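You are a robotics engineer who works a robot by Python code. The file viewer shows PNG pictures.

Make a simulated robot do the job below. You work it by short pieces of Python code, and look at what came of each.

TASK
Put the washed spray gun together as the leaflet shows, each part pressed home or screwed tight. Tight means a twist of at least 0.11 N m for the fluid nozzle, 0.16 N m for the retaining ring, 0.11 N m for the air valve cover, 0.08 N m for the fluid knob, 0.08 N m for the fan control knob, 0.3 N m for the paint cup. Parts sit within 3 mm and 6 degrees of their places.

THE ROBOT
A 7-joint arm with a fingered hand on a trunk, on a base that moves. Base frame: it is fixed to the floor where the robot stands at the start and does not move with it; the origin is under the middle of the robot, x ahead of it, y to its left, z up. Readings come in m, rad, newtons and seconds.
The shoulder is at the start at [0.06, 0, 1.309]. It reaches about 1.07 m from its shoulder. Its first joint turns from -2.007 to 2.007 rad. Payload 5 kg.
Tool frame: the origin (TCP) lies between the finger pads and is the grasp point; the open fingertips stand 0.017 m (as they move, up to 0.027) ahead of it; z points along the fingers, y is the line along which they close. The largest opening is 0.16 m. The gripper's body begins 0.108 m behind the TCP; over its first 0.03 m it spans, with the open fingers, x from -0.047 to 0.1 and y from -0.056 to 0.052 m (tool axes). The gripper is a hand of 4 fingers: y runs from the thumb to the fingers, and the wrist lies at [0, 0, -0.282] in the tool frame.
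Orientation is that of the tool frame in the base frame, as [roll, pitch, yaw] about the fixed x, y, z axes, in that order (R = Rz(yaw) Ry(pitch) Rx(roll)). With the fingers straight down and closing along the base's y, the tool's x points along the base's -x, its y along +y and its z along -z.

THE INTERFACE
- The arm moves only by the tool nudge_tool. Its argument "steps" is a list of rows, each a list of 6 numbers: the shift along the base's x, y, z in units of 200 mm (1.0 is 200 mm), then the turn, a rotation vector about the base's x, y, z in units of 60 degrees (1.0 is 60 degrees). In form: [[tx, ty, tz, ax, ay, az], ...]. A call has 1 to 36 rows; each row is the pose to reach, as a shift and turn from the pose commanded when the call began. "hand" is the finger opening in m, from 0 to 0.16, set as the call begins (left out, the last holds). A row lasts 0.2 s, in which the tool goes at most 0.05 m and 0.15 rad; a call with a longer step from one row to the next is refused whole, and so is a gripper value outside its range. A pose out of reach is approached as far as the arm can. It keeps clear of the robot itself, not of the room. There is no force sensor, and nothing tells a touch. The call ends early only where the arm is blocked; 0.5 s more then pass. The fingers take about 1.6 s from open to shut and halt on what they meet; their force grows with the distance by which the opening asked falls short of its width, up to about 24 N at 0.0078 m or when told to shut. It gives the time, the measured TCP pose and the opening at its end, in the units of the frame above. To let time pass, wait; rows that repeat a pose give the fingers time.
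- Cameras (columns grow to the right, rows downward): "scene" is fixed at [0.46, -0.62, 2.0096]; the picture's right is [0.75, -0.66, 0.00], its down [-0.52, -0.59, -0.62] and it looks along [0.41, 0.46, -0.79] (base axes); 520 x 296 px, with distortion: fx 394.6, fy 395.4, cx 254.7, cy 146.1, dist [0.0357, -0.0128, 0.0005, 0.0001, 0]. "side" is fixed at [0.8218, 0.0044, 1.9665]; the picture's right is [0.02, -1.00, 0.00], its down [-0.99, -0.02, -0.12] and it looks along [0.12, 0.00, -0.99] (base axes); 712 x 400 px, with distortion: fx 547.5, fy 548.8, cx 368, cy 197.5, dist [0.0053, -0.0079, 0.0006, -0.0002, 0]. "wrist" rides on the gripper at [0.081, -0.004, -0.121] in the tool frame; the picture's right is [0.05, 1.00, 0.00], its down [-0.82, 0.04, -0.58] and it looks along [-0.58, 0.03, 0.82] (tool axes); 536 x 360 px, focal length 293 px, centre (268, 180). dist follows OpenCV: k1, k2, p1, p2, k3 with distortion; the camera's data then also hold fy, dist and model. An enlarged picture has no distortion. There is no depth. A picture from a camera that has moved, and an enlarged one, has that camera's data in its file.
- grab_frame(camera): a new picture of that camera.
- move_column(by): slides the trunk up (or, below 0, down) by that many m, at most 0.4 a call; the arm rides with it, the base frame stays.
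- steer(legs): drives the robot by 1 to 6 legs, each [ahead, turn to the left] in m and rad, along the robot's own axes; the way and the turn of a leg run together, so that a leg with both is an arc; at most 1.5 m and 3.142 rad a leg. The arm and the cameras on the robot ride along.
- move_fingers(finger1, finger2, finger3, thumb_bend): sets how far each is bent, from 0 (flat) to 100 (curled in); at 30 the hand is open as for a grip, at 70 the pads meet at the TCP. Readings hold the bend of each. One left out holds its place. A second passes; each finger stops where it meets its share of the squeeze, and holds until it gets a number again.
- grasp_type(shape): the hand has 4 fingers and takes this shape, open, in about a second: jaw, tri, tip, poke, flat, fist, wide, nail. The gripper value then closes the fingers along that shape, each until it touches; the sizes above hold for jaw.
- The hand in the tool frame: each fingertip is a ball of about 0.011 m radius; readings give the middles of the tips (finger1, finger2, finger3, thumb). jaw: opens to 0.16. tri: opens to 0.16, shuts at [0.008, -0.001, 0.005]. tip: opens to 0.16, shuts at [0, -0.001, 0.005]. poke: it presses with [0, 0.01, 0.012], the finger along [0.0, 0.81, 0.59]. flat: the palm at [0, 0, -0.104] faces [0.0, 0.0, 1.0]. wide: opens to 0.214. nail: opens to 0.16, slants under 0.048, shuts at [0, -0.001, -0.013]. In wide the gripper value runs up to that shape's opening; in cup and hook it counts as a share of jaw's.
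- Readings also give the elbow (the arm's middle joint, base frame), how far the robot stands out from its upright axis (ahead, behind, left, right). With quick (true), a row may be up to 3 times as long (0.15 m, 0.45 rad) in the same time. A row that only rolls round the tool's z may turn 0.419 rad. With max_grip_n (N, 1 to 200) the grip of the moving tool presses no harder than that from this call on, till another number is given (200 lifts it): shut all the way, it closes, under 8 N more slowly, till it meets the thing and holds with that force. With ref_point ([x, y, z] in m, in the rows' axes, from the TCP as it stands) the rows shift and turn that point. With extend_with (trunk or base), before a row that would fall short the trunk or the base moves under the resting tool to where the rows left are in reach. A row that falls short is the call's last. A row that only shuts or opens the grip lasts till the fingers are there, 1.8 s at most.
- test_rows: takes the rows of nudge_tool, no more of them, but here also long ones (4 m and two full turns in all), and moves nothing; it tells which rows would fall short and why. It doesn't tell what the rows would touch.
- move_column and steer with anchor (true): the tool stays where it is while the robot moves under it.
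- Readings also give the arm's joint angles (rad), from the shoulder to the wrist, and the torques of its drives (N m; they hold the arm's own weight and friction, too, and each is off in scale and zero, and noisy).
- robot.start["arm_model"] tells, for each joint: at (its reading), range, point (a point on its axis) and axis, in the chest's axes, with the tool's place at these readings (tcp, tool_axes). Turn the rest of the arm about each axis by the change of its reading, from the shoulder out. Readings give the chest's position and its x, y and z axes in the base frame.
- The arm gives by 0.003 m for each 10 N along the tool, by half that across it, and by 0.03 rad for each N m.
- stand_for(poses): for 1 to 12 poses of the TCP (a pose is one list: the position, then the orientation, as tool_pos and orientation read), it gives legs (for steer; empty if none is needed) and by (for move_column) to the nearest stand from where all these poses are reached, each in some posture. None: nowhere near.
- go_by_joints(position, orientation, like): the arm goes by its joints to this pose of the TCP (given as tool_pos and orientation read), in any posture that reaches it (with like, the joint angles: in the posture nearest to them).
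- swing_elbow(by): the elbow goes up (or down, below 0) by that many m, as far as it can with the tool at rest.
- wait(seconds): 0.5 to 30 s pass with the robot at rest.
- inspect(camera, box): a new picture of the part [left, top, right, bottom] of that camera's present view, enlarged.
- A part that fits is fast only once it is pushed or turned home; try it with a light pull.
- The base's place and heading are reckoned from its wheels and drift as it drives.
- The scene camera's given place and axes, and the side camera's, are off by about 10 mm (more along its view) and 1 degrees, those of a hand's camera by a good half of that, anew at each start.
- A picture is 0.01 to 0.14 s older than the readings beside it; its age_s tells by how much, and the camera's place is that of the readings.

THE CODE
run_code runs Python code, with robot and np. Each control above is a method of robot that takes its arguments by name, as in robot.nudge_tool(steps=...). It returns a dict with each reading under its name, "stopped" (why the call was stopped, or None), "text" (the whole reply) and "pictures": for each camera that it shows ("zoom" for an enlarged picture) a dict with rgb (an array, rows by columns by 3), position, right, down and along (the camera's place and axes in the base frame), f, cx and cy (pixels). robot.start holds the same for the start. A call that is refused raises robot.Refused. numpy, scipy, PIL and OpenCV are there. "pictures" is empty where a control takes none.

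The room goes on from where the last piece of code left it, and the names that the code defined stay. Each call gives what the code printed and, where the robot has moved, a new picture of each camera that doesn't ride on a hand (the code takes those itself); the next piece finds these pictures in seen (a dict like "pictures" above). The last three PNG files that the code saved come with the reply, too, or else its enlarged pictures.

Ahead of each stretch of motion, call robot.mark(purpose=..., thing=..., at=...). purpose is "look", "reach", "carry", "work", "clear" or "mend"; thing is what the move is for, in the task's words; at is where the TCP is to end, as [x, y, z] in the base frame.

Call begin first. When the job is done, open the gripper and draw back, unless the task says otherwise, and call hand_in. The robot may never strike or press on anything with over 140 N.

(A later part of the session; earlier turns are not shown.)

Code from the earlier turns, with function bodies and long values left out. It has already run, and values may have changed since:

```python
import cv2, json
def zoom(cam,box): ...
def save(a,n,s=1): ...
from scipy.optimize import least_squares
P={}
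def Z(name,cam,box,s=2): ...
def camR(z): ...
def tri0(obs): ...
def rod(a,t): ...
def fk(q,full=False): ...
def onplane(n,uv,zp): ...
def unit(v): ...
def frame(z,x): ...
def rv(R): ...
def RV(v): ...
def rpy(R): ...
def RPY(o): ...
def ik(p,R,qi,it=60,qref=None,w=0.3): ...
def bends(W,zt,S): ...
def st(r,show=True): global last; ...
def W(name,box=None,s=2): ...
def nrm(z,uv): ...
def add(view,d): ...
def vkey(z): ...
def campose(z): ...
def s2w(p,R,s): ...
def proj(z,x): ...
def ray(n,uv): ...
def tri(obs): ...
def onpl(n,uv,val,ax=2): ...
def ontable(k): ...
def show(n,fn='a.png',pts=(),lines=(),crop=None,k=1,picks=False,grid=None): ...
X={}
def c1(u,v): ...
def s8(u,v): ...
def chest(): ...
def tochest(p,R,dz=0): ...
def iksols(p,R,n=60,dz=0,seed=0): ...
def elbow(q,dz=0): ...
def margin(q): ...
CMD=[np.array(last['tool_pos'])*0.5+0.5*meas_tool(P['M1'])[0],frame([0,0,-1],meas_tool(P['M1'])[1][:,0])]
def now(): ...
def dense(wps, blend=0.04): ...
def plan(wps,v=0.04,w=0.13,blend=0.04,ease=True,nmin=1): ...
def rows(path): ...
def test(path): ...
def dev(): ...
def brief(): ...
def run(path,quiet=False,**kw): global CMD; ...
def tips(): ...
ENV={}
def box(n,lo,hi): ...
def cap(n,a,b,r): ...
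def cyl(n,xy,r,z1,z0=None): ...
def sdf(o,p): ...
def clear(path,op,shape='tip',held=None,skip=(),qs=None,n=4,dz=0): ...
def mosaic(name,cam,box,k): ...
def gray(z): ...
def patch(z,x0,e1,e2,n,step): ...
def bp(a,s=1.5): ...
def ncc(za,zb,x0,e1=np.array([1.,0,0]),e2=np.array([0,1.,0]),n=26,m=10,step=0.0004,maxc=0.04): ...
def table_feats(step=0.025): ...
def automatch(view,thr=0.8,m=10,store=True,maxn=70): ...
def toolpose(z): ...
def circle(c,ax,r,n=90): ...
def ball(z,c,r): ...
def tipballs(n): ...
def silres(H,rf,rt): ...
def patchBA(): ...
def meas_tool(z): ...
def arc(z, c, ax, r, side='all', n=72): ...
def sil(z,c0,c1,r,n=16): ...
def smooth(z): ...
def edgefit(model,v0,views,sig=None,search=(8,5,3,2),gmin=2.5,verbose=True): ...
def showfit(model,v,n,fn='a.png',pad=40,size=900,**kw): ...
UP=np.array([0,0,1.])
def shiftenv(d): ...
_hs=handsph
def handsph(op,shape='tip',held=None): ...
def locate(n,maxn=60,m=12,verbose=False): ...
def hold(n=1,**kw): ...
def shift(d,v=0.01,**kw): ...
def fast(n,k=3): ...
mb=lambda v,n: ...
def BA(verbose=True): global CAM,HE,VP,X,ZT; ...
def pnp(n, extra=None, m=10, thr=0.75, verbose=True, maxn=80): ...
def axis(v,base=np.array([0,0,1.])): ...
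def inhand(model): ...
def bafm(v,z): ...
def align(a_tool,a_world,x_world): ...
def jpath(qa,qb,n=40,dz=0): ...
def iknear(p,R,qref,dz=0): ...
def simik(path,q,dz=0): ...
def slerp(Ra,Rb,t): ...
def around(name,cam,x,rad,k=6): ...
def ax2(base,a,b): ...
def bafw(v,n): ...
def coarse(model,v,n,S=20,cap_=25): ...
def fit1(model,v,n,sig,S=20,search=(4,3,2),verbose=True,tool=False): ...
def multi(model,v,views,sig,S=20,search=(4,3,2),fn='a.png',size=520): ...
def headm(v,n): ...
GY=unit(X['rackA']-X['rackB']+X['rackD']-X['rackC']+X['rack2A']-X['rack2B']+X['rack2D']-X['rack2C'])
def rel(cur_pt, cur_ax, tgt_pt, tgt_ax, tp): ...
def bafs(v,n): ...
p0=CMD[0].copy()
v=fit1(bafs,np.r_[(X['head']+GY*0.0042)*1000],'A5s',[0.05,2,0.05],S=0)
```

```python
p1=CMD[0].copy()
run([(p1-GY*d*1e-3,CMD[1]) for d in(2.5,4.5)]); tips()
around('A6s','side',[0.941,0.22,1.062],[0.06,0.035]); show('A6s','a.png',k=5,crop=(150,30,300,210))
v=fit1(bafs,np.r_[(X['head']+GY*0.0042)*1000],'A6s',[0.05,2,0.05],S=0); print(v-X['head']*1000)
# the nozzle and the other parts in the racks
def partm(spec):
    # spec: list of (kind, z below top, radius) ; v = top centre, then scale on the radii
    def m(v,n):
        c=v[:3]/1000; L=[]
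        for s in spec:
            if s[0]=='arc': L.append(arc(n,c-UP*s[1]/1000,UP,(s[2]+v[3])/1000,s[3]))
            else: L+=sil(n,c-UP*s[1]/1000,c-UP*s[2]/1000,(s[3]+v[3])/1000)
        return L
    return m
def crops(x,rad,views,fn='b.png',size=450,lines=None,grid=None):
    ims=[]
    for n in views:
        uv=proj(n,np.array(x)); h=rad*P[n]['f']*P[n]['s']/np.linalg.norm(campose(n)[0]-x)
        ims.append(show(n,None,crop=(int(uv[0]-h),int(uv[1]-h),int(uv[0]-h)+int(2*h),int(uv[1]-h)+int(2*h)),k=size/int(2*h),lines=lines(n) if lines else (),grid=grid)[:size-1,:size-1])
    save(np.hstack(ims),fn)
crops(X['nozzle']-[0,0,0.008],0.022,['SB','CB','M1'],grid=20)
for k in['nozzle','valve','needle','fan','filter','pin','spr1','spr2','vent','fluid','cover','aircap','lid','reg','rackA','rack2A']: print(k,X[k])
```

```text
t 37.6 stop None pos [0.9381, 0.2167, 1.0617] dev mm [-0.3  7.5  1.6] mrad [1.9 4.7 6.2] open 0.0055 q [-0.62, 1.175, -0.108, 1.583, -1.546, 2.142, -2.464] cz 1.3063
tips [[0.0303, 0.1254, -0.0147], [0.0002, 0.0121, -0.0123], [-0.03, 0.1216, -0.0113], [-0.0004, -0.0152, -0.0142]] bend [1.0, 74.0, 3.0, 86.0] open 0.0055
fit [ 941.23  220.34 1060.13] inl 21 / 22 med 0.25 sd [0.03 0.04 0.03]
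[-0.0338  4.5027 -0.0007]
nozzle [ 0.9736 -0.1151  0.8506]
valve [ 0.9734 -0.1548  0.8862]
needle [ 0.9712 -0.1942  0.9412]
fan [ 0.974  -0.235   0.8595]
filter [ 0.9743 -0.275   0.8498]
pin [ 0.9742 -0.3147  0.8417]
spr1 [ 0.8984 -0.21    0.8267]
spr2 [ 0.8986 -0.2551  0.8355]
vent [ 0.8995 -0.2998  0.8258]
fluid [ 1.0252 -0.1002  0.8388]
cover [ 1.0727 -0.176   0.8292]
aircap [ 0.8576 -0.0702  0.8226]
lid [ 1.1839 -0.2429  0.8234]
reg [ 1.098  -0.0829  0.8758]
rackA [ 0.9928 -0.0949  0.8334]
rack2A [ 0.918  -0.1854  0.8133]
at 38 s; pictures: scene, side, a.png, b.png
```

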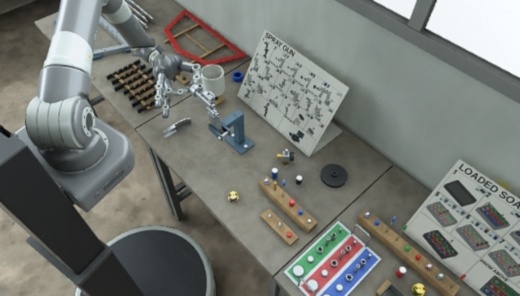

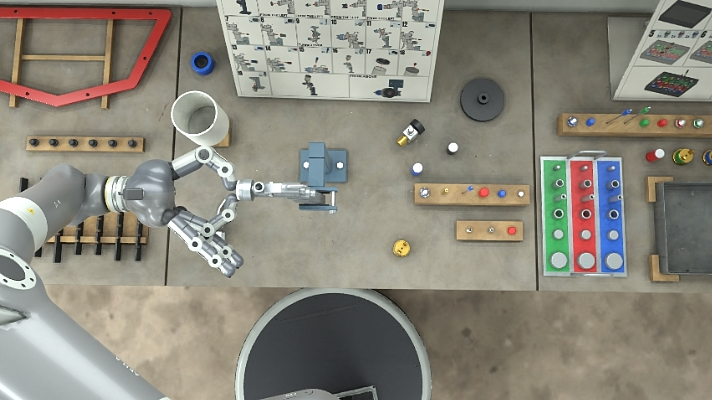

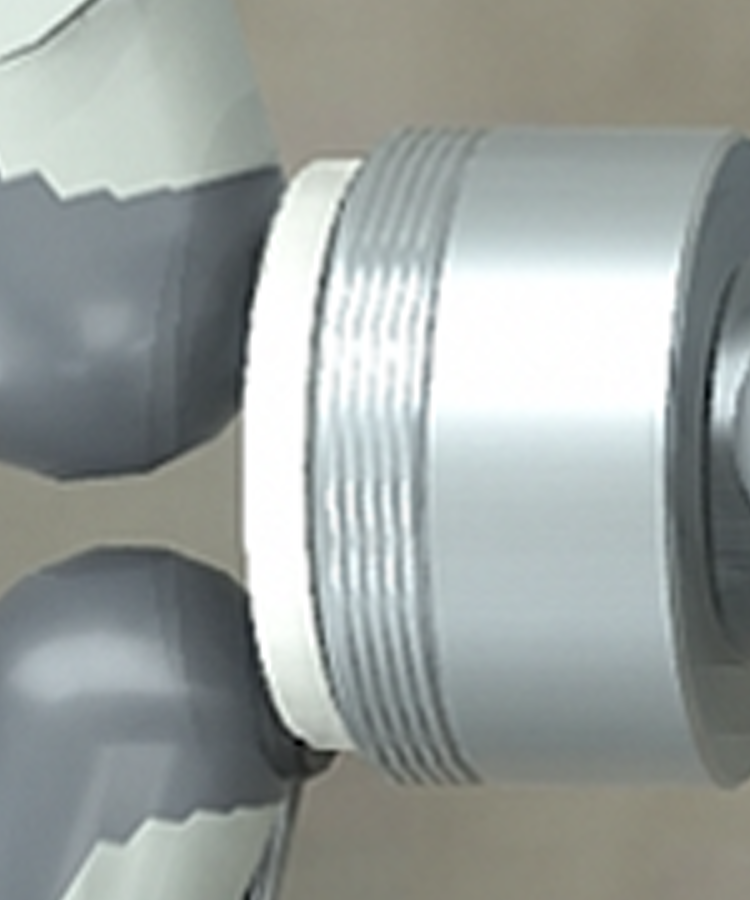

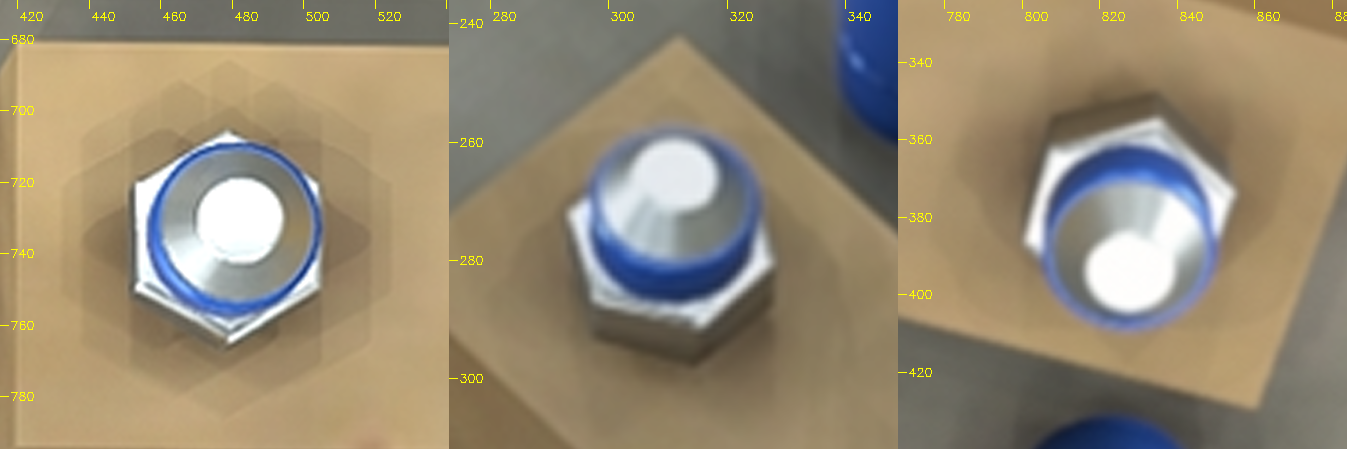

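```python
GX=np.cross(GY,UP)
def qnow(): return np.array(last['joint angles'])
def check(pth,op,shape='tip',held=None,skip=(),n=4):
    ql,el=simik(pth,qnow()); t=test(pth); c=clear(pth,op,shape,held,skip,ql,n)
    print(len(pth),t,'ik',el.max().round(4),'minmargin',np.array([margin(q) for q in ql]).min(0).round(2),'qend',ql[-1].round(2)); print('  ',c); return 'every row' in t
ENV['head']=('y',X['head'][[0,2]],0.0186,0.196,0.2203)
for k in['barrel','fanb','hook','cupport','lowb']: o=ENV[k]; ENV[k]=('c',o[1]+[0,0,-0.005],o[2]+[0,0,-0.005],o[3])
robot.mark(purpose='clear',thing='baffle',at=[0.938,0.265,1.06])
run(plan([(CMD[0]+GY*0.055,CMD[1])],v=0.03))
robot.mark(purpose='reach',thing='fluid nozzle',at=[0.974,-0.115,0.85])
st(robot.grasp_type(shape='tip'),False)
RP=frame([0,0,-1],-GY)
def front_back(Rto,pto,zover=0.97):
    R0_=CMD[1]
    return [([0.86,0.275,1.03],slerp(R0_,Rto,0.25)),([0.825,0.13,0.975],slerp(R0_,Rto,0.7)),([0.845,-0.02,zover],slerp(R0_,Rto,0.97)),(np.r_[0.7*pto[:2]+0.3*np.array([0.845,-0.02]),zover-0.01],Rto)]
pn=X['nozzle']+[0,0,0.028]
pth=plan(front_back(RP,pn)+[(pn+[0,0,0.03],RP),(pn,RP)],v=0.045,w=0.13,blend=0.07)
ok=check(pth,0.03); print(clear(pth[:7],0.16))
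```

```text
t 38.8 stop None pos [0.9383, 0.2639, 1.0607] dev mm [ 0.3 -0.3  0.6] mrad [0.9 2.3 4. ] open 0.0035 q [-0.7, 1.227, -0.148, 1.449, -1.541, 2.246, -2.599] cz 1.3066
18 every row is in reach ik 0.0019 minmargin [0.73 0.8  1.93 0.04 1.35 0.67 0.  ] qend [ 1.18  1.02  0.58  1.88 -1.21  0.67 -2.98]
   [('nozzle', 'f2', 17, 15), ('fluid', 'thumb', 17, 27), ('head', 'thumb', 0, 30), ('rack', 'f2', 17, 30)]
[('head', 'thumb', 6, -4), ('barrel', 'thumb', 6, 9), ('cupport', 'thumb', 6, 22), ('handle2', 'thumb', 6, 25)]
at 40 s; pictures: scene, side
```

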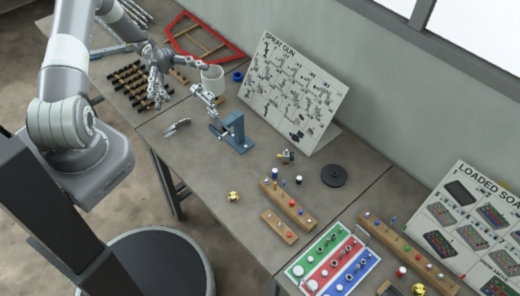

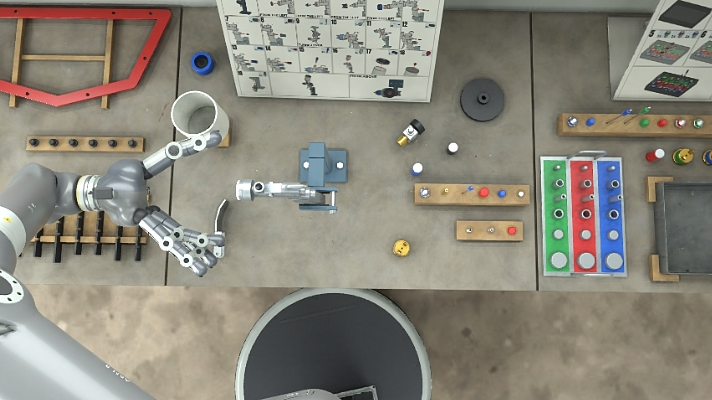

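```python
def clear_t(pth,op0,op1,**kw):
    out=[]
    for i,s in enumerate(pth):
        op=op0+np.clip(op1-op0,-0.07*max(0,0.2*i-0.2),0.07*max(0,0.2*i-0.2)); c=clear([s],op,n=1,**kw)[0]; out.append((c[3],c[0],c[1],i))
    return sorted(out)[:3]
RP=frame([0,0,-1],[-0.2,-0.98,0])
pth=plan(front_back(RP,pn)+[(pn+[0,0,0.03],RP),(pn,RP)],v=0.038,w=0.11,blend=0.07)
c=clear_t(pth,0.16,0.03); print(c)
if check(pth,0.03) and c[0][0]>10:
    run(pth,hand=0.03); tips()
    fast('B1'); tp,tR=pnp('B1')
    around('B1z','wrist',X['nozzle'],[0.045,0.03]); show('B1z','a.png',k=1.5,grid=50)
```

```text
[(13, 'head', 'thumb', 5), (13, 'head', 'thumb', 6), (15, 'head', 'thumb', 7)]
21 every row is in reach ik 0.0001 minmargin [0.85 0.81 2.06 0.05 1.35 0.65 0.09] qend [ 1.05  0.97  0.42  1.88 -0.97  0.55 -2.89]
   [('nozzle', 'f2', 20, 15), ('head', 'thumb', 7, 28), ('valve', 'thumb', 20, 28), ('fluid', 'thumb', 20, 29)]
t 44.5 stop None pos [0.9742, -0.1141, 0.8781] dev mm [ 0.6  1.  -0.5] mrad [-0.9  0.8  1.1] open 0.0308 q [1.077, 0.984, 0.454, 1.876, -1.03, 0.572, -2.852] cz 1.3106
tips [[0.0304, 0.1226, -0.0126], [-0.0005, 0.0251, 0.0063], [-0.0294, 0.1241, -0.014], [-0.001, -0.0279, 0.0036]] bend [3.0, 63.0, 2.0, 62.0] open 0.0308
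B1 matches 57 vis-meas [ 0.26 -0.59 -0.26  0.68 -0.23 -1.53] vis-cmd [ 0.54 -0.95 -0.78] [-1.6  1.4 -0.1]
at 44 s; pictures: scene, side, a.png
```

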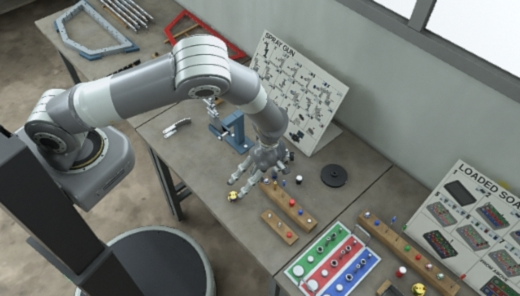

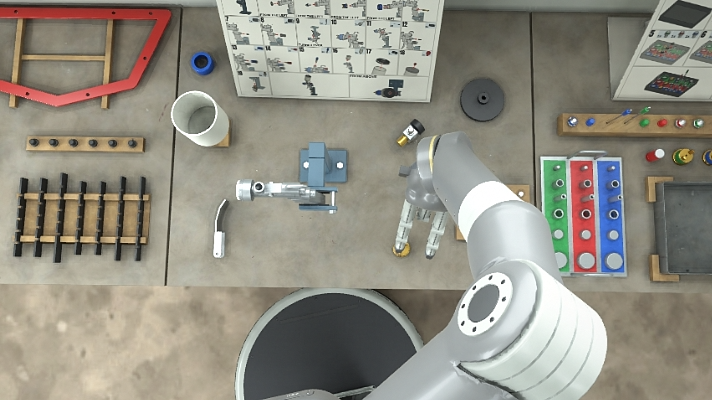

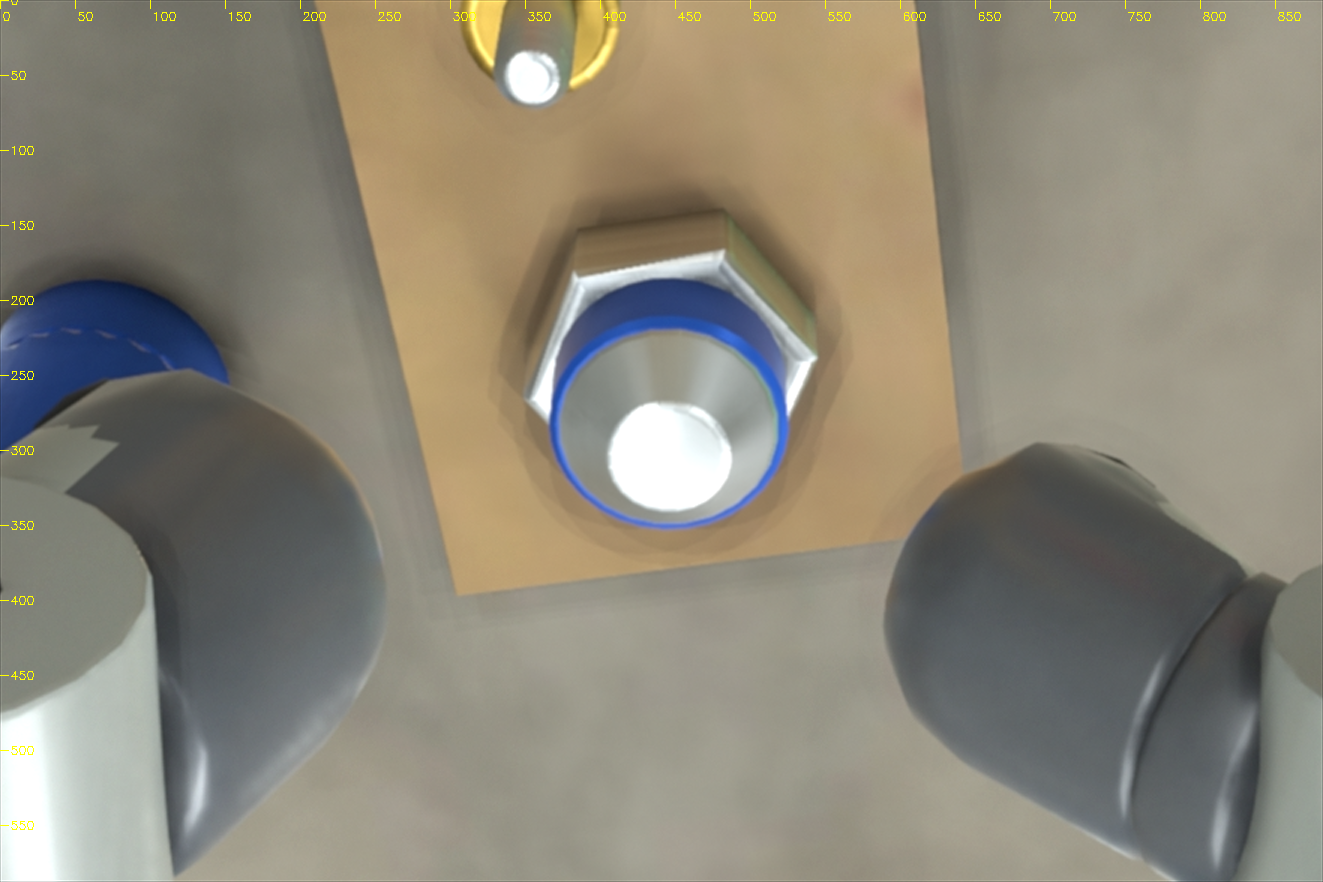

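```python
def nozw(v,n):
    c=v[:3]/1000
    return [arc(n,c,UP,v[3]/1000),arc(n,c-UP*v[5]/1000,UP,v[4]/1000,(90,270)),arc(n,c-UP*v[5]/1000,UP,v[4]/1000-0.0005,(-60,60))[:,:]+UP*0.0005,arc(n,c-UP*v[6]/1000,UP,v[4]/1000,(-55,55))]
xn,on,vs=multi(nozw,np.r_[X['nozzle']*1000,4.1,8.1,6.5,11.5],['B1z','SB','CB','M1'],[1,1,1,.3,.3,.7,.7],S=6,size=340)
for uv in[(723/1.5,251/1.5),(577/1.5,273/1.5)]: print('hex top',onpl('B1z',uv,xn[2]-vs[0][6]/1000)-xn)
for uv in[(723/1.5,210/1.5),(580/1.5,230/1.5)]: print('hex bottom',onpl('B1z',uv,0.8334)-xn)
print('rack corner',onpl('B1z',(457/1.5,596/1.5),X['rackA'][2]),X['rackA'])
```

```text
B1z fit [ 973.06 -114.12  851.19    4.19    8.1     6.74   11.89] inl 98 / 154 med 0.29 sd [0.07 0.39 0.72 0.02 0.04 0.07 0.12]
SB fit [ 973.32 -115.33  850.61    4.09    8.01    2.78   11.18] inl 146 / 154 med 0.19 sd [0.09 0.07 0.61 0.03 0.03 0.35 0.43]
CB fit [ 973.85 -114.26  851.14    4.04    9.05    9.69    8.55] inl 123 / 154 med 0.22 sd [0.25 0.25 0.55 0.05 0.1  0.24 0.29]
M1 fit [ 974.09 -114.82  850.96    4.13    8.37    4.7     9.7 ] inl 133 / 154 med 0.22 sd [0.29 0.11 0.61 0.04 0.05 0.17 0.21]
 -> [ 972.93 -115.17  853.16] [0.05 0.12 0.02 0.13]
hex top [-0.0049 -0.0089 -0.0119]
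hex top [ 0.0052 -0.0087 -0.0119]
hex bottom [-0.0049 -0.0085 -0.0198]
hex bottom [ 0.0054 -0.0084 -0.0198]
rack corner [ 0.9929 -0.0947  0.8334] [ 0.9928 -0.0949  0.8334]
at 44 s; pictures: a.png
```

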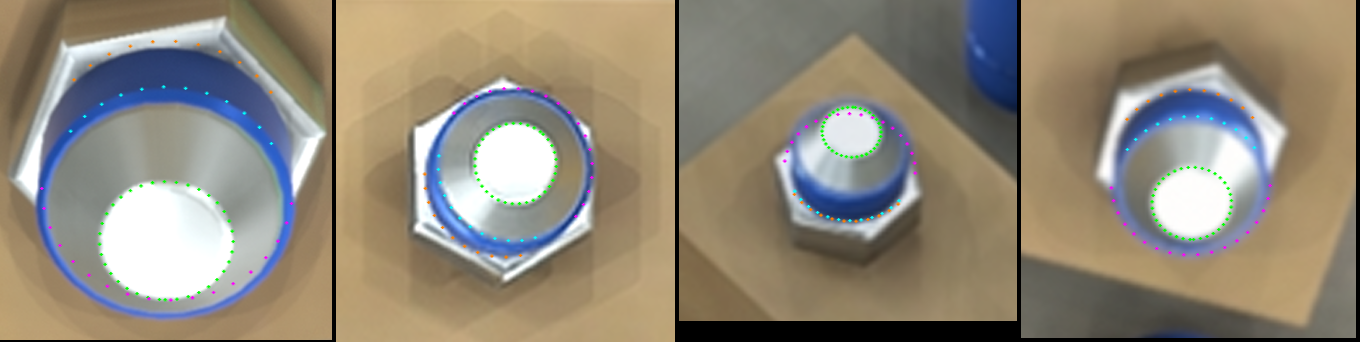

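```python
def oncyl(n,uv,c,ax,r,far=False):
    p,d=ray(n,uv); ax=unit(ax); q=(p-c)-ax*((p-c)@ax); e=d-ax*(d@ax); A_=e@e;B_=q@e;C_=q@q-r*r; D_=max(B_*B_-A_*C_,0)
    t=(-B_+(1 if far else -1)*np.sqrt(D_))/A_; return ((p+d*t-c)@ax)*1000
print('band top far',oncyl('B1z',(668/1.5,528/1.5),xn,UP,0.0081,True),'near',oncyl('B1z',(667/1.5,317/1.5),xn,UP,0.0081),'bottom',oncyl('B1z',(667/1.5,279/1.5),xn,UP,0.0081))
X0={k:v.copy() for k,v in X.items() if not k.startswith('t_')}; X0['nozzle']=xn
PC=np.array([0,-0.0012,0.005])
def goto_pinch(c,R,tp,tR,pc=PC):
    # command that puts the pinch centre at c, given the seen pose
    return c-R@pc-(tp-CMD[0])
p=goto_pinch(np.r_[xn[:2],xn[2]-0.0058],RP,tp,tR); print(p)
run(plan([(p+[0,0,0.01],RP),(p,RP)],v=0.012,blend=0.01))
fast('B2'); tp,tR=pnp('B2'); print('nozzle top in tool',tR.T@(xn-tp))
around('B2z','wrist',xn,[0.045,0.03]); show('B2z','a.png',k=1.5,grid=50)
```

```text
band top far -4.588461710410607 near -4.578440235751491 bottom -10.455864147770777
[ 0.9712 -0.114   0.8531]
t 45.8 stop None pos [0.9726, -0.114, 0.8526] dev mm [ 1.4 -0.  -0.5] mrad [-1.3 -1.4  1.1] open 0.0308 q [1.049, 1.031, 0.415, 1.861, -1.052, 0.525, -2.806] cz 1.3106
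B2 matches 40 vis-meas [-0.58  0.13 -0.02 -0.45  0.51 -0.76] vis-cmd [ 0.33 -0.83 -0.59] [-2.2 -0.5  0.8]
nozzle top in tool [ 0.0001 -0.0014 -0.0006]
at 46 s; pictures: scene, side, a.png
```

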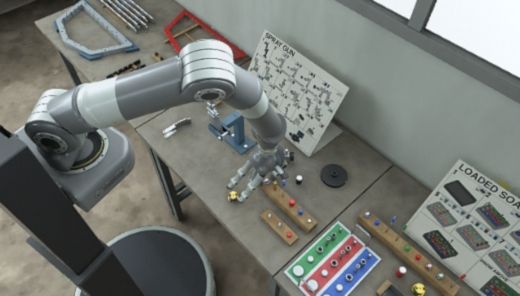

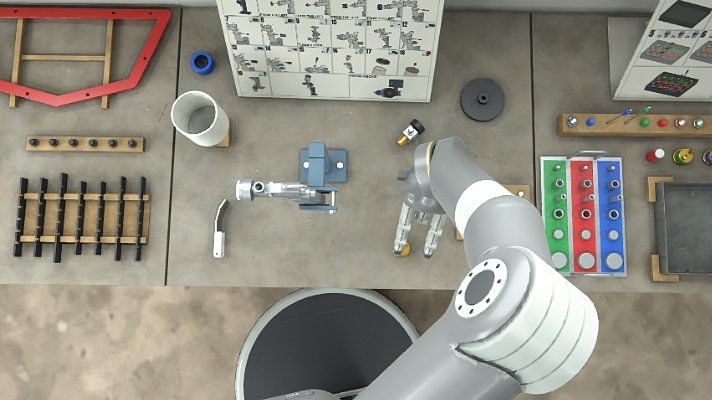

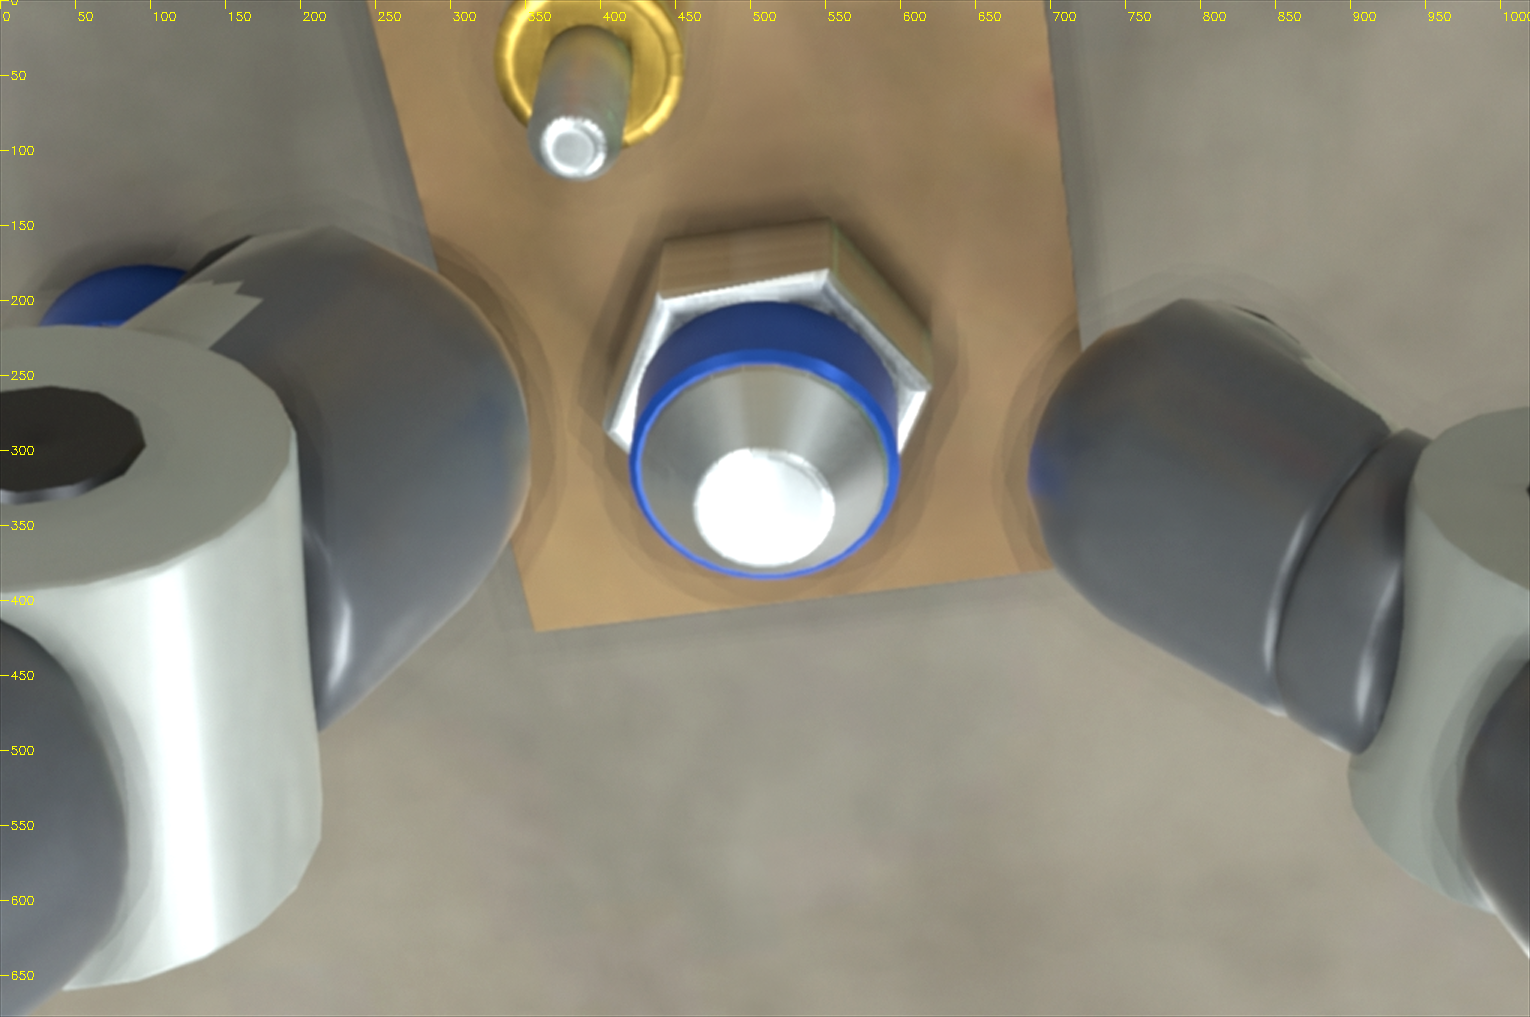

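```python
hold(3,hand=0.0,max_grip_n=10); tips()
around('B3z','wrist',xn,[0.045,0.03]); show('B3z','a.png',k=1.2,grid=50)
robot.mark(purpose='carry',thing='fluid nozzle',at=[0.941,0.24,1.06])
run([(CMD[0]+[0,0,h*1e-3],CMD[1]) for h in(2,7,15,25,35,40)]); tips()
fast('B4'); tp,tR=pnp('B4')
around('B4z','wrist',tp+tR@[0,0,0.01],[0.04,0.035]); show('B4z','b.png',k=1.2,grid=50)
```

```text
t 47.5 stop None pos [0.9726, -0.114, 0.8533] dev mm [ 1.4 -0.   0.2] mrad [-3.5 -1.9  0.1] open 0.0146 q [1.047, 1.03, 0.414, 1.862, -1.054, 0.52, -2.801] cz 1.3107
tips [[0.0296, 0.113, -0.0044], [0.0002, 0.0163, 0.0058], [-0.0304, 0.1148, -0.0074], [-0.0005, -0.0201, 0.0044]] bend [11.0, 68.0, 10.0, 66.0] open 0.0146
t 49.2 stop None pos [0.9719, -0.1128, 0.8919] dev mm [ 0.7  1.2 -1.2] mrad [-1.1 -0.4  0.1] open 0.0125 q [1.087, 0.949, 0.468, 1.902, -1.018, 0.585, -2.861] cz 1.3106
tips [[0.03, 0.0998, 0.0028], [0.0002, 0.0163, 0.0058], [-0.0301, 0.0944, 0.0038], [-0.0003, -0.0174, 0.0044]] bend [22.0, 68.0, 27.0, 67.0] open 0.0125
B4 matches 52 vis-meas [ 0.73 -0.08 -0.01 -0.43 -1.18 -0.21] vis-cmd [ 0.84  0.98 -0.34] [-2.8 -0.8  1.3]
at 49 s; pictures: scene, side, a.png, b.png
```

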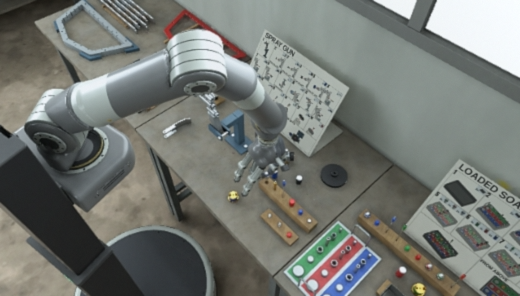

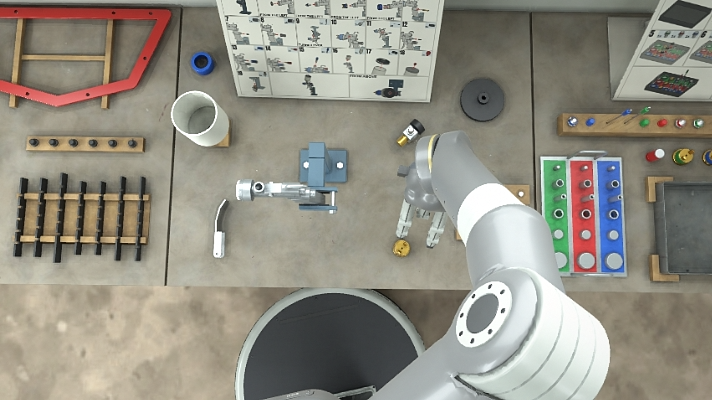

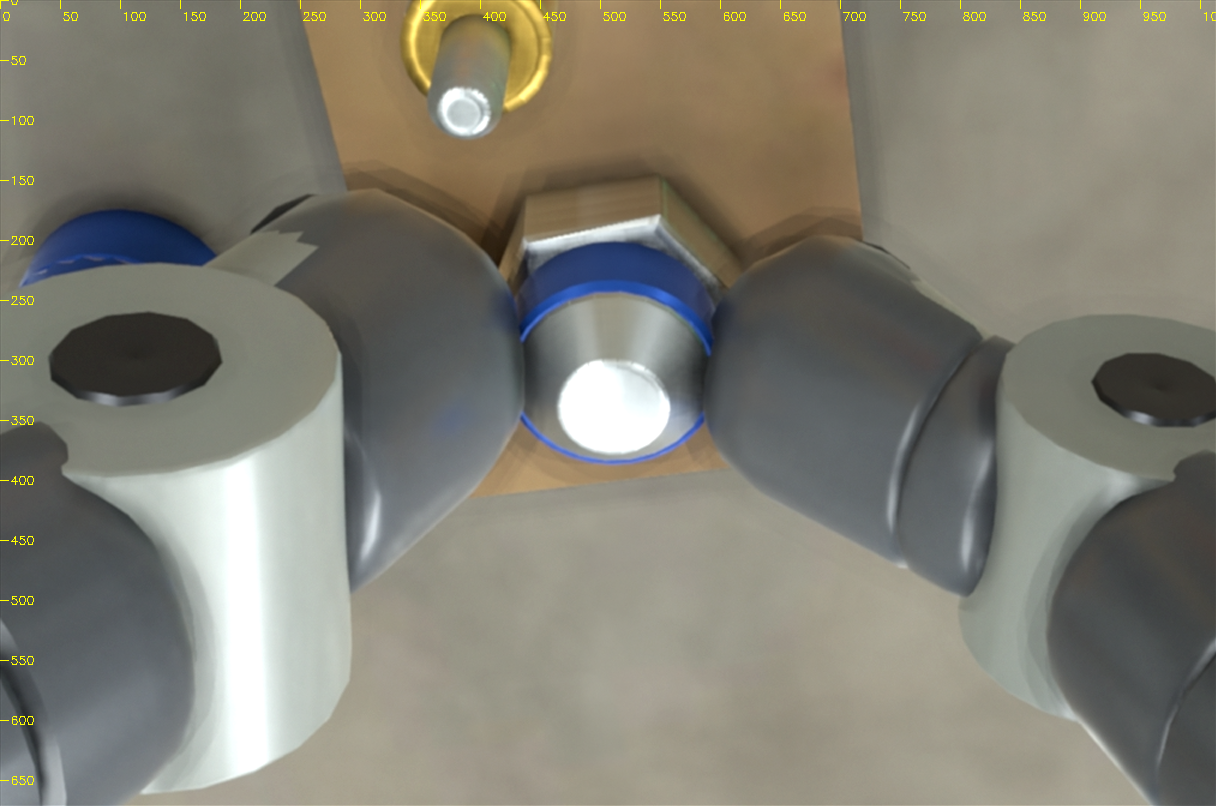

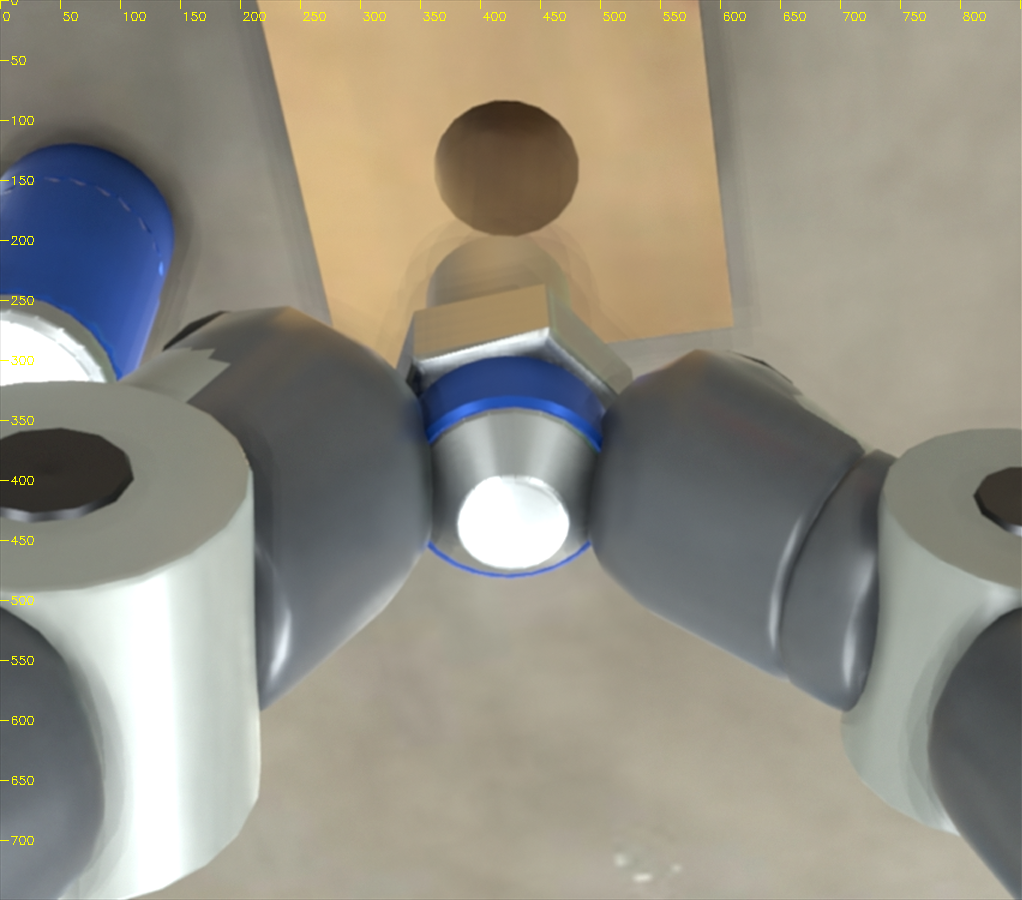

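```python
ENV.pop('nozzle')
_hs2=_hs
def handsph(op,shape='tip',held=None):
    S,N=_hs2(op,shape,held); ex=[[-0.056,0,z,0.011] for z in(-0.118,-0.13,-0.142)]; nn=['backbox']*3
    if held is not None and shape!='jaw':
        for x in(0.03,-0.03): ex+=[[x,0.097,0.003,0.012],[x,0.092,-0.025,0.014]]; nn+=['spare']*2
    return np.vstack([S,ex]),N+nn
HEADC=X['head'].copy(); BAF=HEADC+GY*0.0045
def front_to(pto,Rto,back=0.03):
    R0_=CMD[1]; p0=CMD[0]
    return [(np.r_[p0[:2]*0.9+0.1*np.array([0.845,-0.02]),max(p0[2],0.94)],R0_),([0.845,-0.02,0.97],slerp(R0_,Rto,0.05)),([0.825,0.13,0.98],slerp(R0_,Rto,0.3)),([0.86,pto[1]+0.005,1.03],slerp(R0_,Rto,0.72)),(pto+GY*back-[0.005,0,0],Rto),(pto,Rto)]
RA=frame(-GY,[0.2,0,1]); pA=BAF+GY*0.05-RA@[0,-0.0012,0]
pth=plan(front_to(pA,RA),v=0.038,w=0.11,blend=0.07)
if check(pth,0.016,held=[[0,0,0.015,0.011],[0,0,0.03,0.008]]):
    run(pth); tips()
    fast('B5'); tp,tR=pnp('B5'); c=tp+tR@[0,0,0.022]
    around('B5z','wrist',c,[0.022,0.03]);around('B5s','side',c,[0.06,0.035]);around('B5c','scene',c,[0.06,0.05])
    show('B5z','a.png',k=1.5,grid=50);show('B5s','b.png',k=3,grid=20);show('B5c','c.png',k=4,grid=20)
```

```text
21 would fall short: row 19, 20, 21 (row 19: joint 7 at its end (1 is at the shoulder); short by 0.005 m and 0.035 rad; another posture of the arm reaches the last pose; with extend_with the robot looks for a place from which the rows are in reach) ik 0.0218 minmargin [0.83 0.84 2.05 0.09 1.27 0.48 0.  ] qend [-0.7   1.28 -0.17  1.38 -1.58  2.34 -3.  ]
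   [('head', 'held', 20, 12), ('barrel', 'held', 20, 22), ('valve', 'held', 0, 31), ('fanb', 'body', 7, 35)]
at 49 s; pictures: scene, side
```

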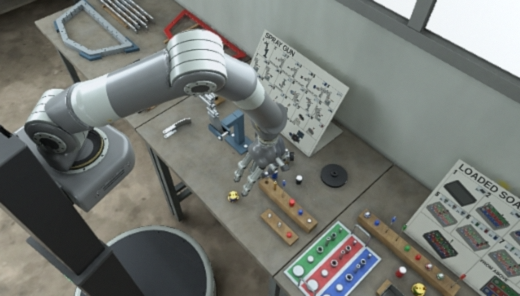

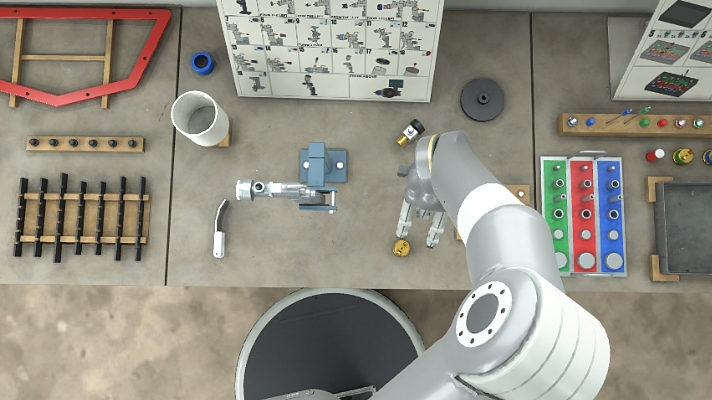

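```python
RA=frame(-GY,[0.0,0,1]); pA=BAF+GY*0.05-RA@[0,-0.0012,0]
pth=plan(front_to(pA,RA,0.02),v=0.038,w=0.11,blend=0.07)
if check(pth,0.016,held=[[0,0,0.015,0.011],[0,0,0.03,0.008]]):
    run(pth); tips()
    fast('B5'); tp,tR=pnp('B5'); c=tp+tR@[0,0,0.022]
    around('B5z','wrist',c,[0.022,0.03]);around('B5s','side',c,[0.06,0.035]);around('B5c','scene',c,[0.06,0.05])
    show('B5z','a.png',k=1.5,grid=50);show('B5s','b.png',k=3,grid=20);show('B5c','c.png',k=4,grid=20)
```

```text
21 every row is in reach ik 0.0001 minmargin [0.83 0.83 2.05 0.07 1.25 0.48 0.09] qend [-0.69  1.28 -0.15  1.38 -1.61  2.36 -2.88]
   [('head', 'held', 20, 12), ('barrel', 'held', 20, 22), ('valve', 'held', 0, 30), ('cupport', 'held', 20, 39)]
t 54.1 stop None pos [0.94, 0.2729, 1.0589] dev mm [ 0.3  2.6 -1.2] mrad [2.8 0.3 3.5] open 0.0125 q [-0.675, 1.278, -0.122, 1.368, -1.637, 2.379, -2.885] cz 1.311
tips [[0.0294, 0.098, 0.0027], [0.0005, 0.015, 0.0067], [-0.0301, 0.0944, 0.0038], [-0.0003, -0.0174, 0.0044]] bend [24.0, 68.0, 27.0, 67.0] open 0.0125
B5 matches 60 vis-meas [-0.06  0.09 -0.18 -0.06  0.27 -0.41] vis-cmd [-0.1   2.24 -1.01] [ 2.5 -0.3  1.6]
at 54 s; pictures: scene, side, a.png, b.png, c.png
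```

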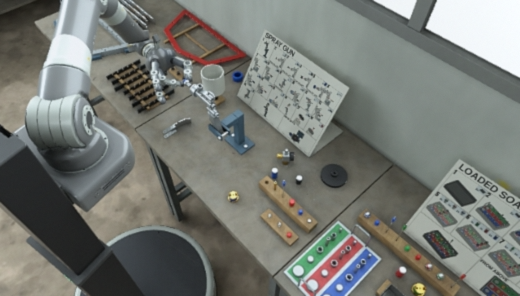

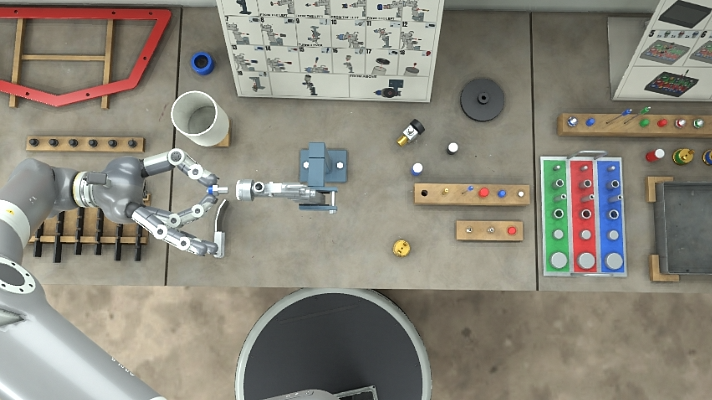

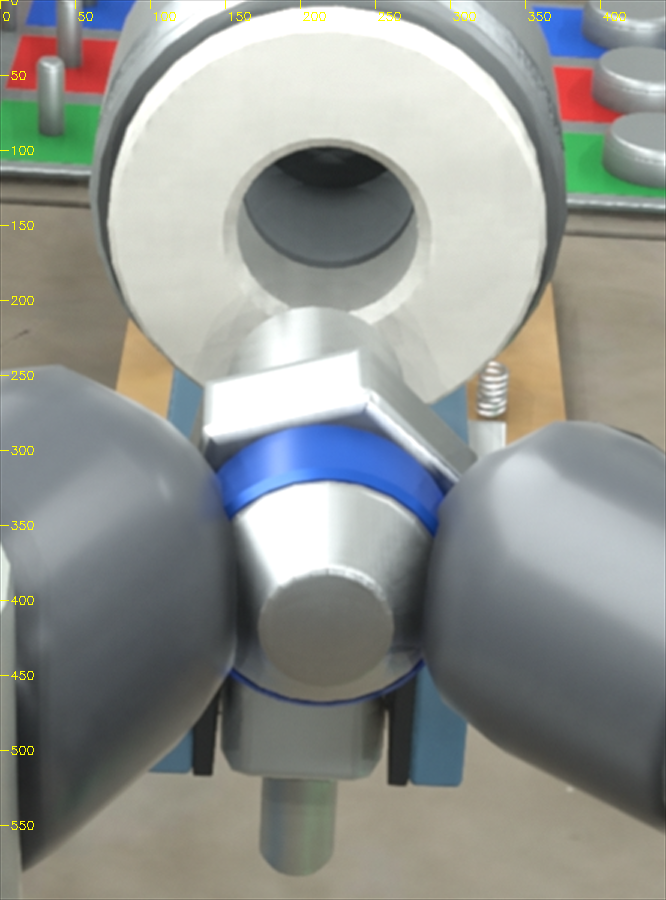

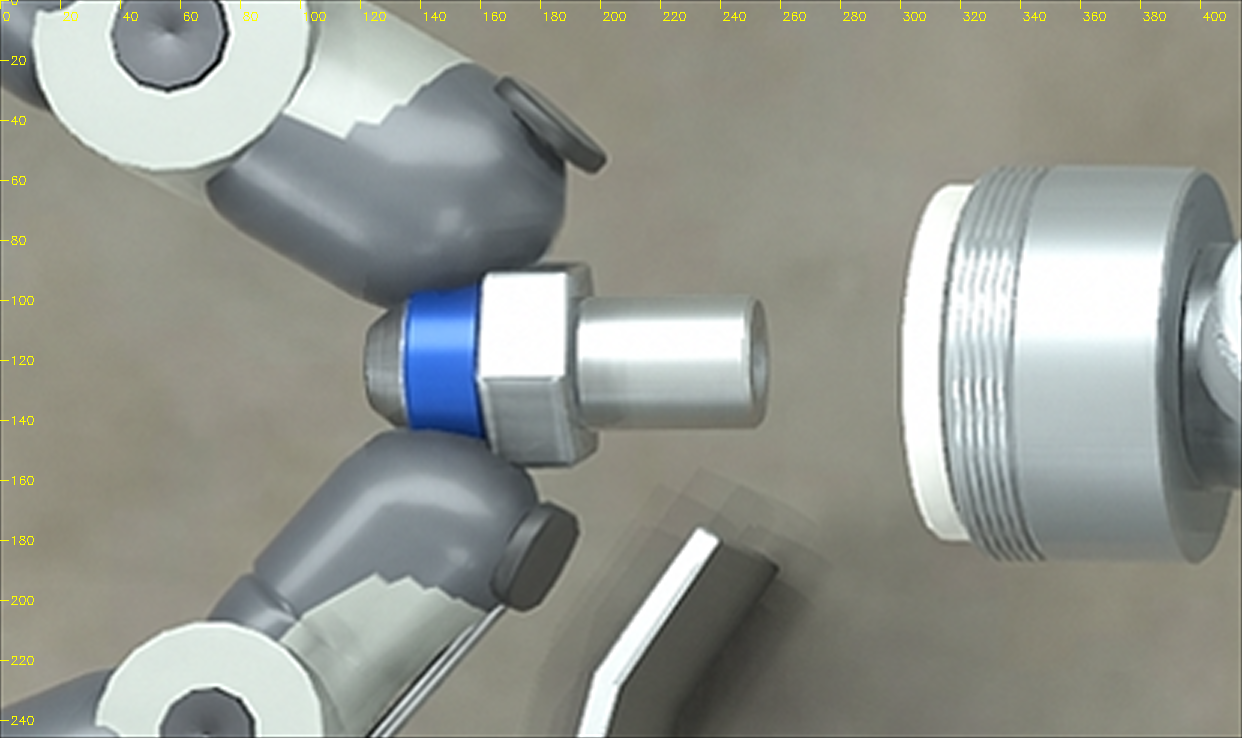

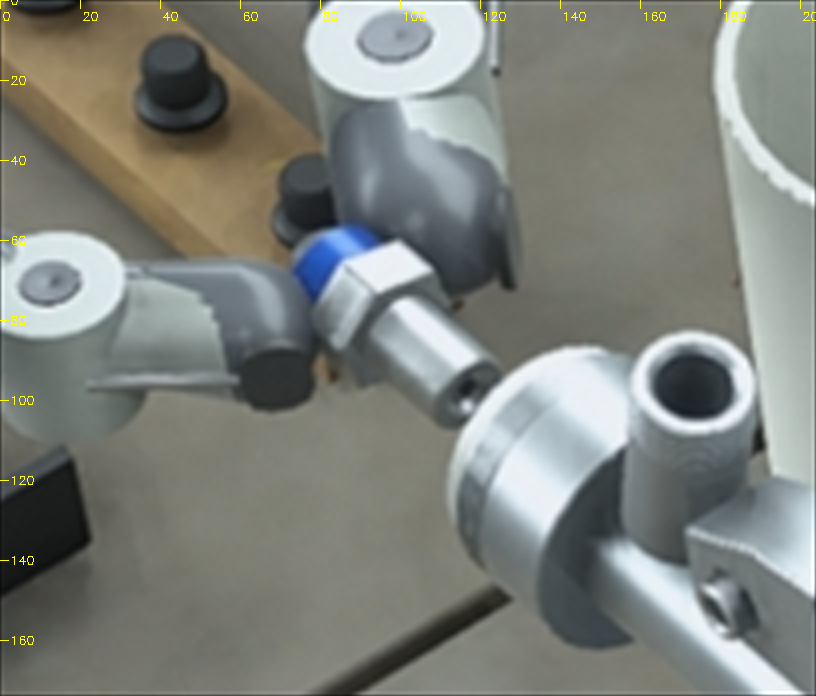

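```python
def rev(spec,base):
    # v = tip centre, two tilts, then free numbers; spec(v,cam) lists ('a',s,r,side) arcs and ('s',s0,s1,r) outlines, s in mm back from the tip
    def m(v,n):
        c=v[:3]/1000; a=ax2(base,v[3],v[4]); L=[]
        for s in spec(v,P[n]['cam'] if isinstance(n,str) else 'wrist'):
            if s[0]=='a': L.append(arc(n,c-a*s[1]/1000,a,s[2]/1000,s[3],n=s[4] if len(s)>4 else 72))
            else: L+=sil(n,c-a*s[1]/1000,c-a*s[2]/1000,s[3]/1000,n=s[4] if len(s)>4 else 16)
        return L
    return m
def joint(model,v0,views,sig,S=8,search=(5,3,2),slack=0.25,fn='a.png',size=480,pad=25):
    # all views together, each with a small free shift across its line of sight
    k=len(v0); B={n:campose(n)[1][:,:2] for n in views}
    def m(v,n):
        i=views.index(n); u=np.array(v[:k]); u[:3]=u[:3]+B[n]@v[k+2*i:k+2*i+2]; return model(u,n)
    v=np.r_[v0,np.zeros(2*len(views))]
    if S:
        obs=[]
        for i,n in enumerate(views):
            c=v[:3]/1000; d=coarse(model,np.array(v0,float),n,S*2 if P[n]['cam']=='wrist' else S); obs.append((n,proj(n,c)+d))
        if len(views)>1: v[:3]=tri(obs)[0]*1000
        for i,(n,uv) in enumerate(obs):
            c=v[:3]/1000; p,dr=ray(n,uv); v[k+2*i:k+2*i+2]=B[n].T@(p+dr*np.linalg.norm(c-p)-c)*1000
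    sl=np.concatenate([[slack*(0.4 if P[n]['cam']=='wrist' else 1 if P[n]['cam']=='side' else 1.5)]*2 for n in views])
    v=edgefit2(m,v,views,np.r_[v[:3],v0[3:],np.zeros(2*len(views))],np.r_[sig,sl],search,k)
    ims=[showfit(m,v,n,None,size=size,pad=pad) for n in views]; H=max(i.shape[0] for i in ims)
    if fn: save(np.hstack([np.pad(i,((0,H-i.shape[0]),(0,4),(0,0))) for i in ims]),fn)
    return v[:k]
def edgefit2(model,v,views,v0,sig,search,k,gmin=2.5):
    v=np.array(v,float)
    def pr(v): return [[proj(n,c)/P[n]['s'] for c in model(v,n)] for n in views]
    for S in search:
        tg=[];nr=[];ww=[];vi=[]
        for iv,(n,cs) in enumerate(zip(views,pr(v))):
            im=smooth(P[n]); H,Wd=im.shape[:2]
            for c in cs:
                T=np.gradient(c,axis=0); T/=np.linalg.norm(T,axis=1)[:,None]+1e-12; N=np.c_[-T[:,1],T[:,0]]; S_=S*(1.5 if P[n]['cam']=='wrist' else 0.8); a=np.arange(-np.ceil(S_)-1,np.ceil(S_)+1.01,0.25)
                G=(c[:,None]+a[None,:,None]*N[:,None]-0.5).astype(np.float32); pf=cv2.remap(im,G[...,0],G[...,1],cv2.INTER_CUBIC)
                g=np.sqrt(((pf[:,4:]-pf[:,:-4])**2).mean(2)); aa=a[2:-2]; j=(g*np.exp(-0.5*(aa/(1.3*S_))**2)).argmax(1); gm=g[np.arange(len(c)),j]
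                ok=(gm>gmin)&(j>0)&(j<len(aa)-1)&(c[:,0]>S+2)&(c[:,1]>S+2)&(c[:,0]<Wd-S-2)&(c[:,1]<H-S-2)
                tg.append(c+aa[j][:,None]*N);nr.append(N);ww.append(ok*np.minimum(1,gm/10)**0.5);vi+=[iv]*len(c)
        tg=np.vstack(tg);nr=np.vstack(nr);ww=np.concatenate(ww);vi=np.array(vi)
        def f(v):
            e=((np.vstack([c for cs in pr(v) for c in cs])-tg)*nr).sum(1); return np.r_[np.sign(e)*np.sqrt(2*(np.sqrt(1+(e/0.4)**2)-1))*0.4*ww,(v-v0)/sig]
        s=least_squares(f,v); v=s.x
    e=np.abs(((np.vstack([c for cs in pr(v) for c in cs])-tg)*nr).sum(1))
    print('fit',v[:k].round(2),'slack',v[k:].round(2),'inl',[(int(((e<0.8)&(ww>0)&(vi==i)).sum()),int((vi==i).sum())) for i in range(len(views))],'sd',(np.sqrt(np.diag(np.linalg.pinv(s.jac.T@s.jac))))[:k].round(2))
    return v
def nozspec(v,cam):
    L,r=v[5],v[6]
    if cam=='wrist': return [('a',0.5,r,(-50,50)),('a',L,4.15,(70,290)),('a',L-4.6,8.1,(140,220)),('a',L-10.45,8.1,(-50,50)),('a',L-4.6,8.1,(-50,50))]
    if cam=='side': return [('s',1.5,14,r),('a',0.5,r,(120,240)),('a',L-10.45,8.1,(-45,45)),('a',L-4.6,8.1,(-45,45)),('a',L,4.15,(-60,60))]
    return [('s',1.5,12,r),('a',L-4.6,8.1,(-50,50))]
nozm=rev(nozspec,-GY)
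vn=joint(nozm,np.r_[(tp+tR@[0,-0.001,0.035])*1000,0,0,35,6.1],['B5z','B5s','B5c'],[3,3,3,100,100,2,0.3])
print('tip - bore',vn[:3]-BAF*1000)
```

```text
fit [ 939.68  237.3  1058.87   -8.53    8.73   35.41    5.25] slack [-0.    0.02  0.1   0.12  0.05 -0.45] inl [(30, 120), (74, 116), (22, 52)] sd [0.12 0.19 0.17 3.02 3.53 0.09 0.05]
tip - bore [-1.5547 16.9654 -1.263 ]
at 54 s; pictures: a.png
```

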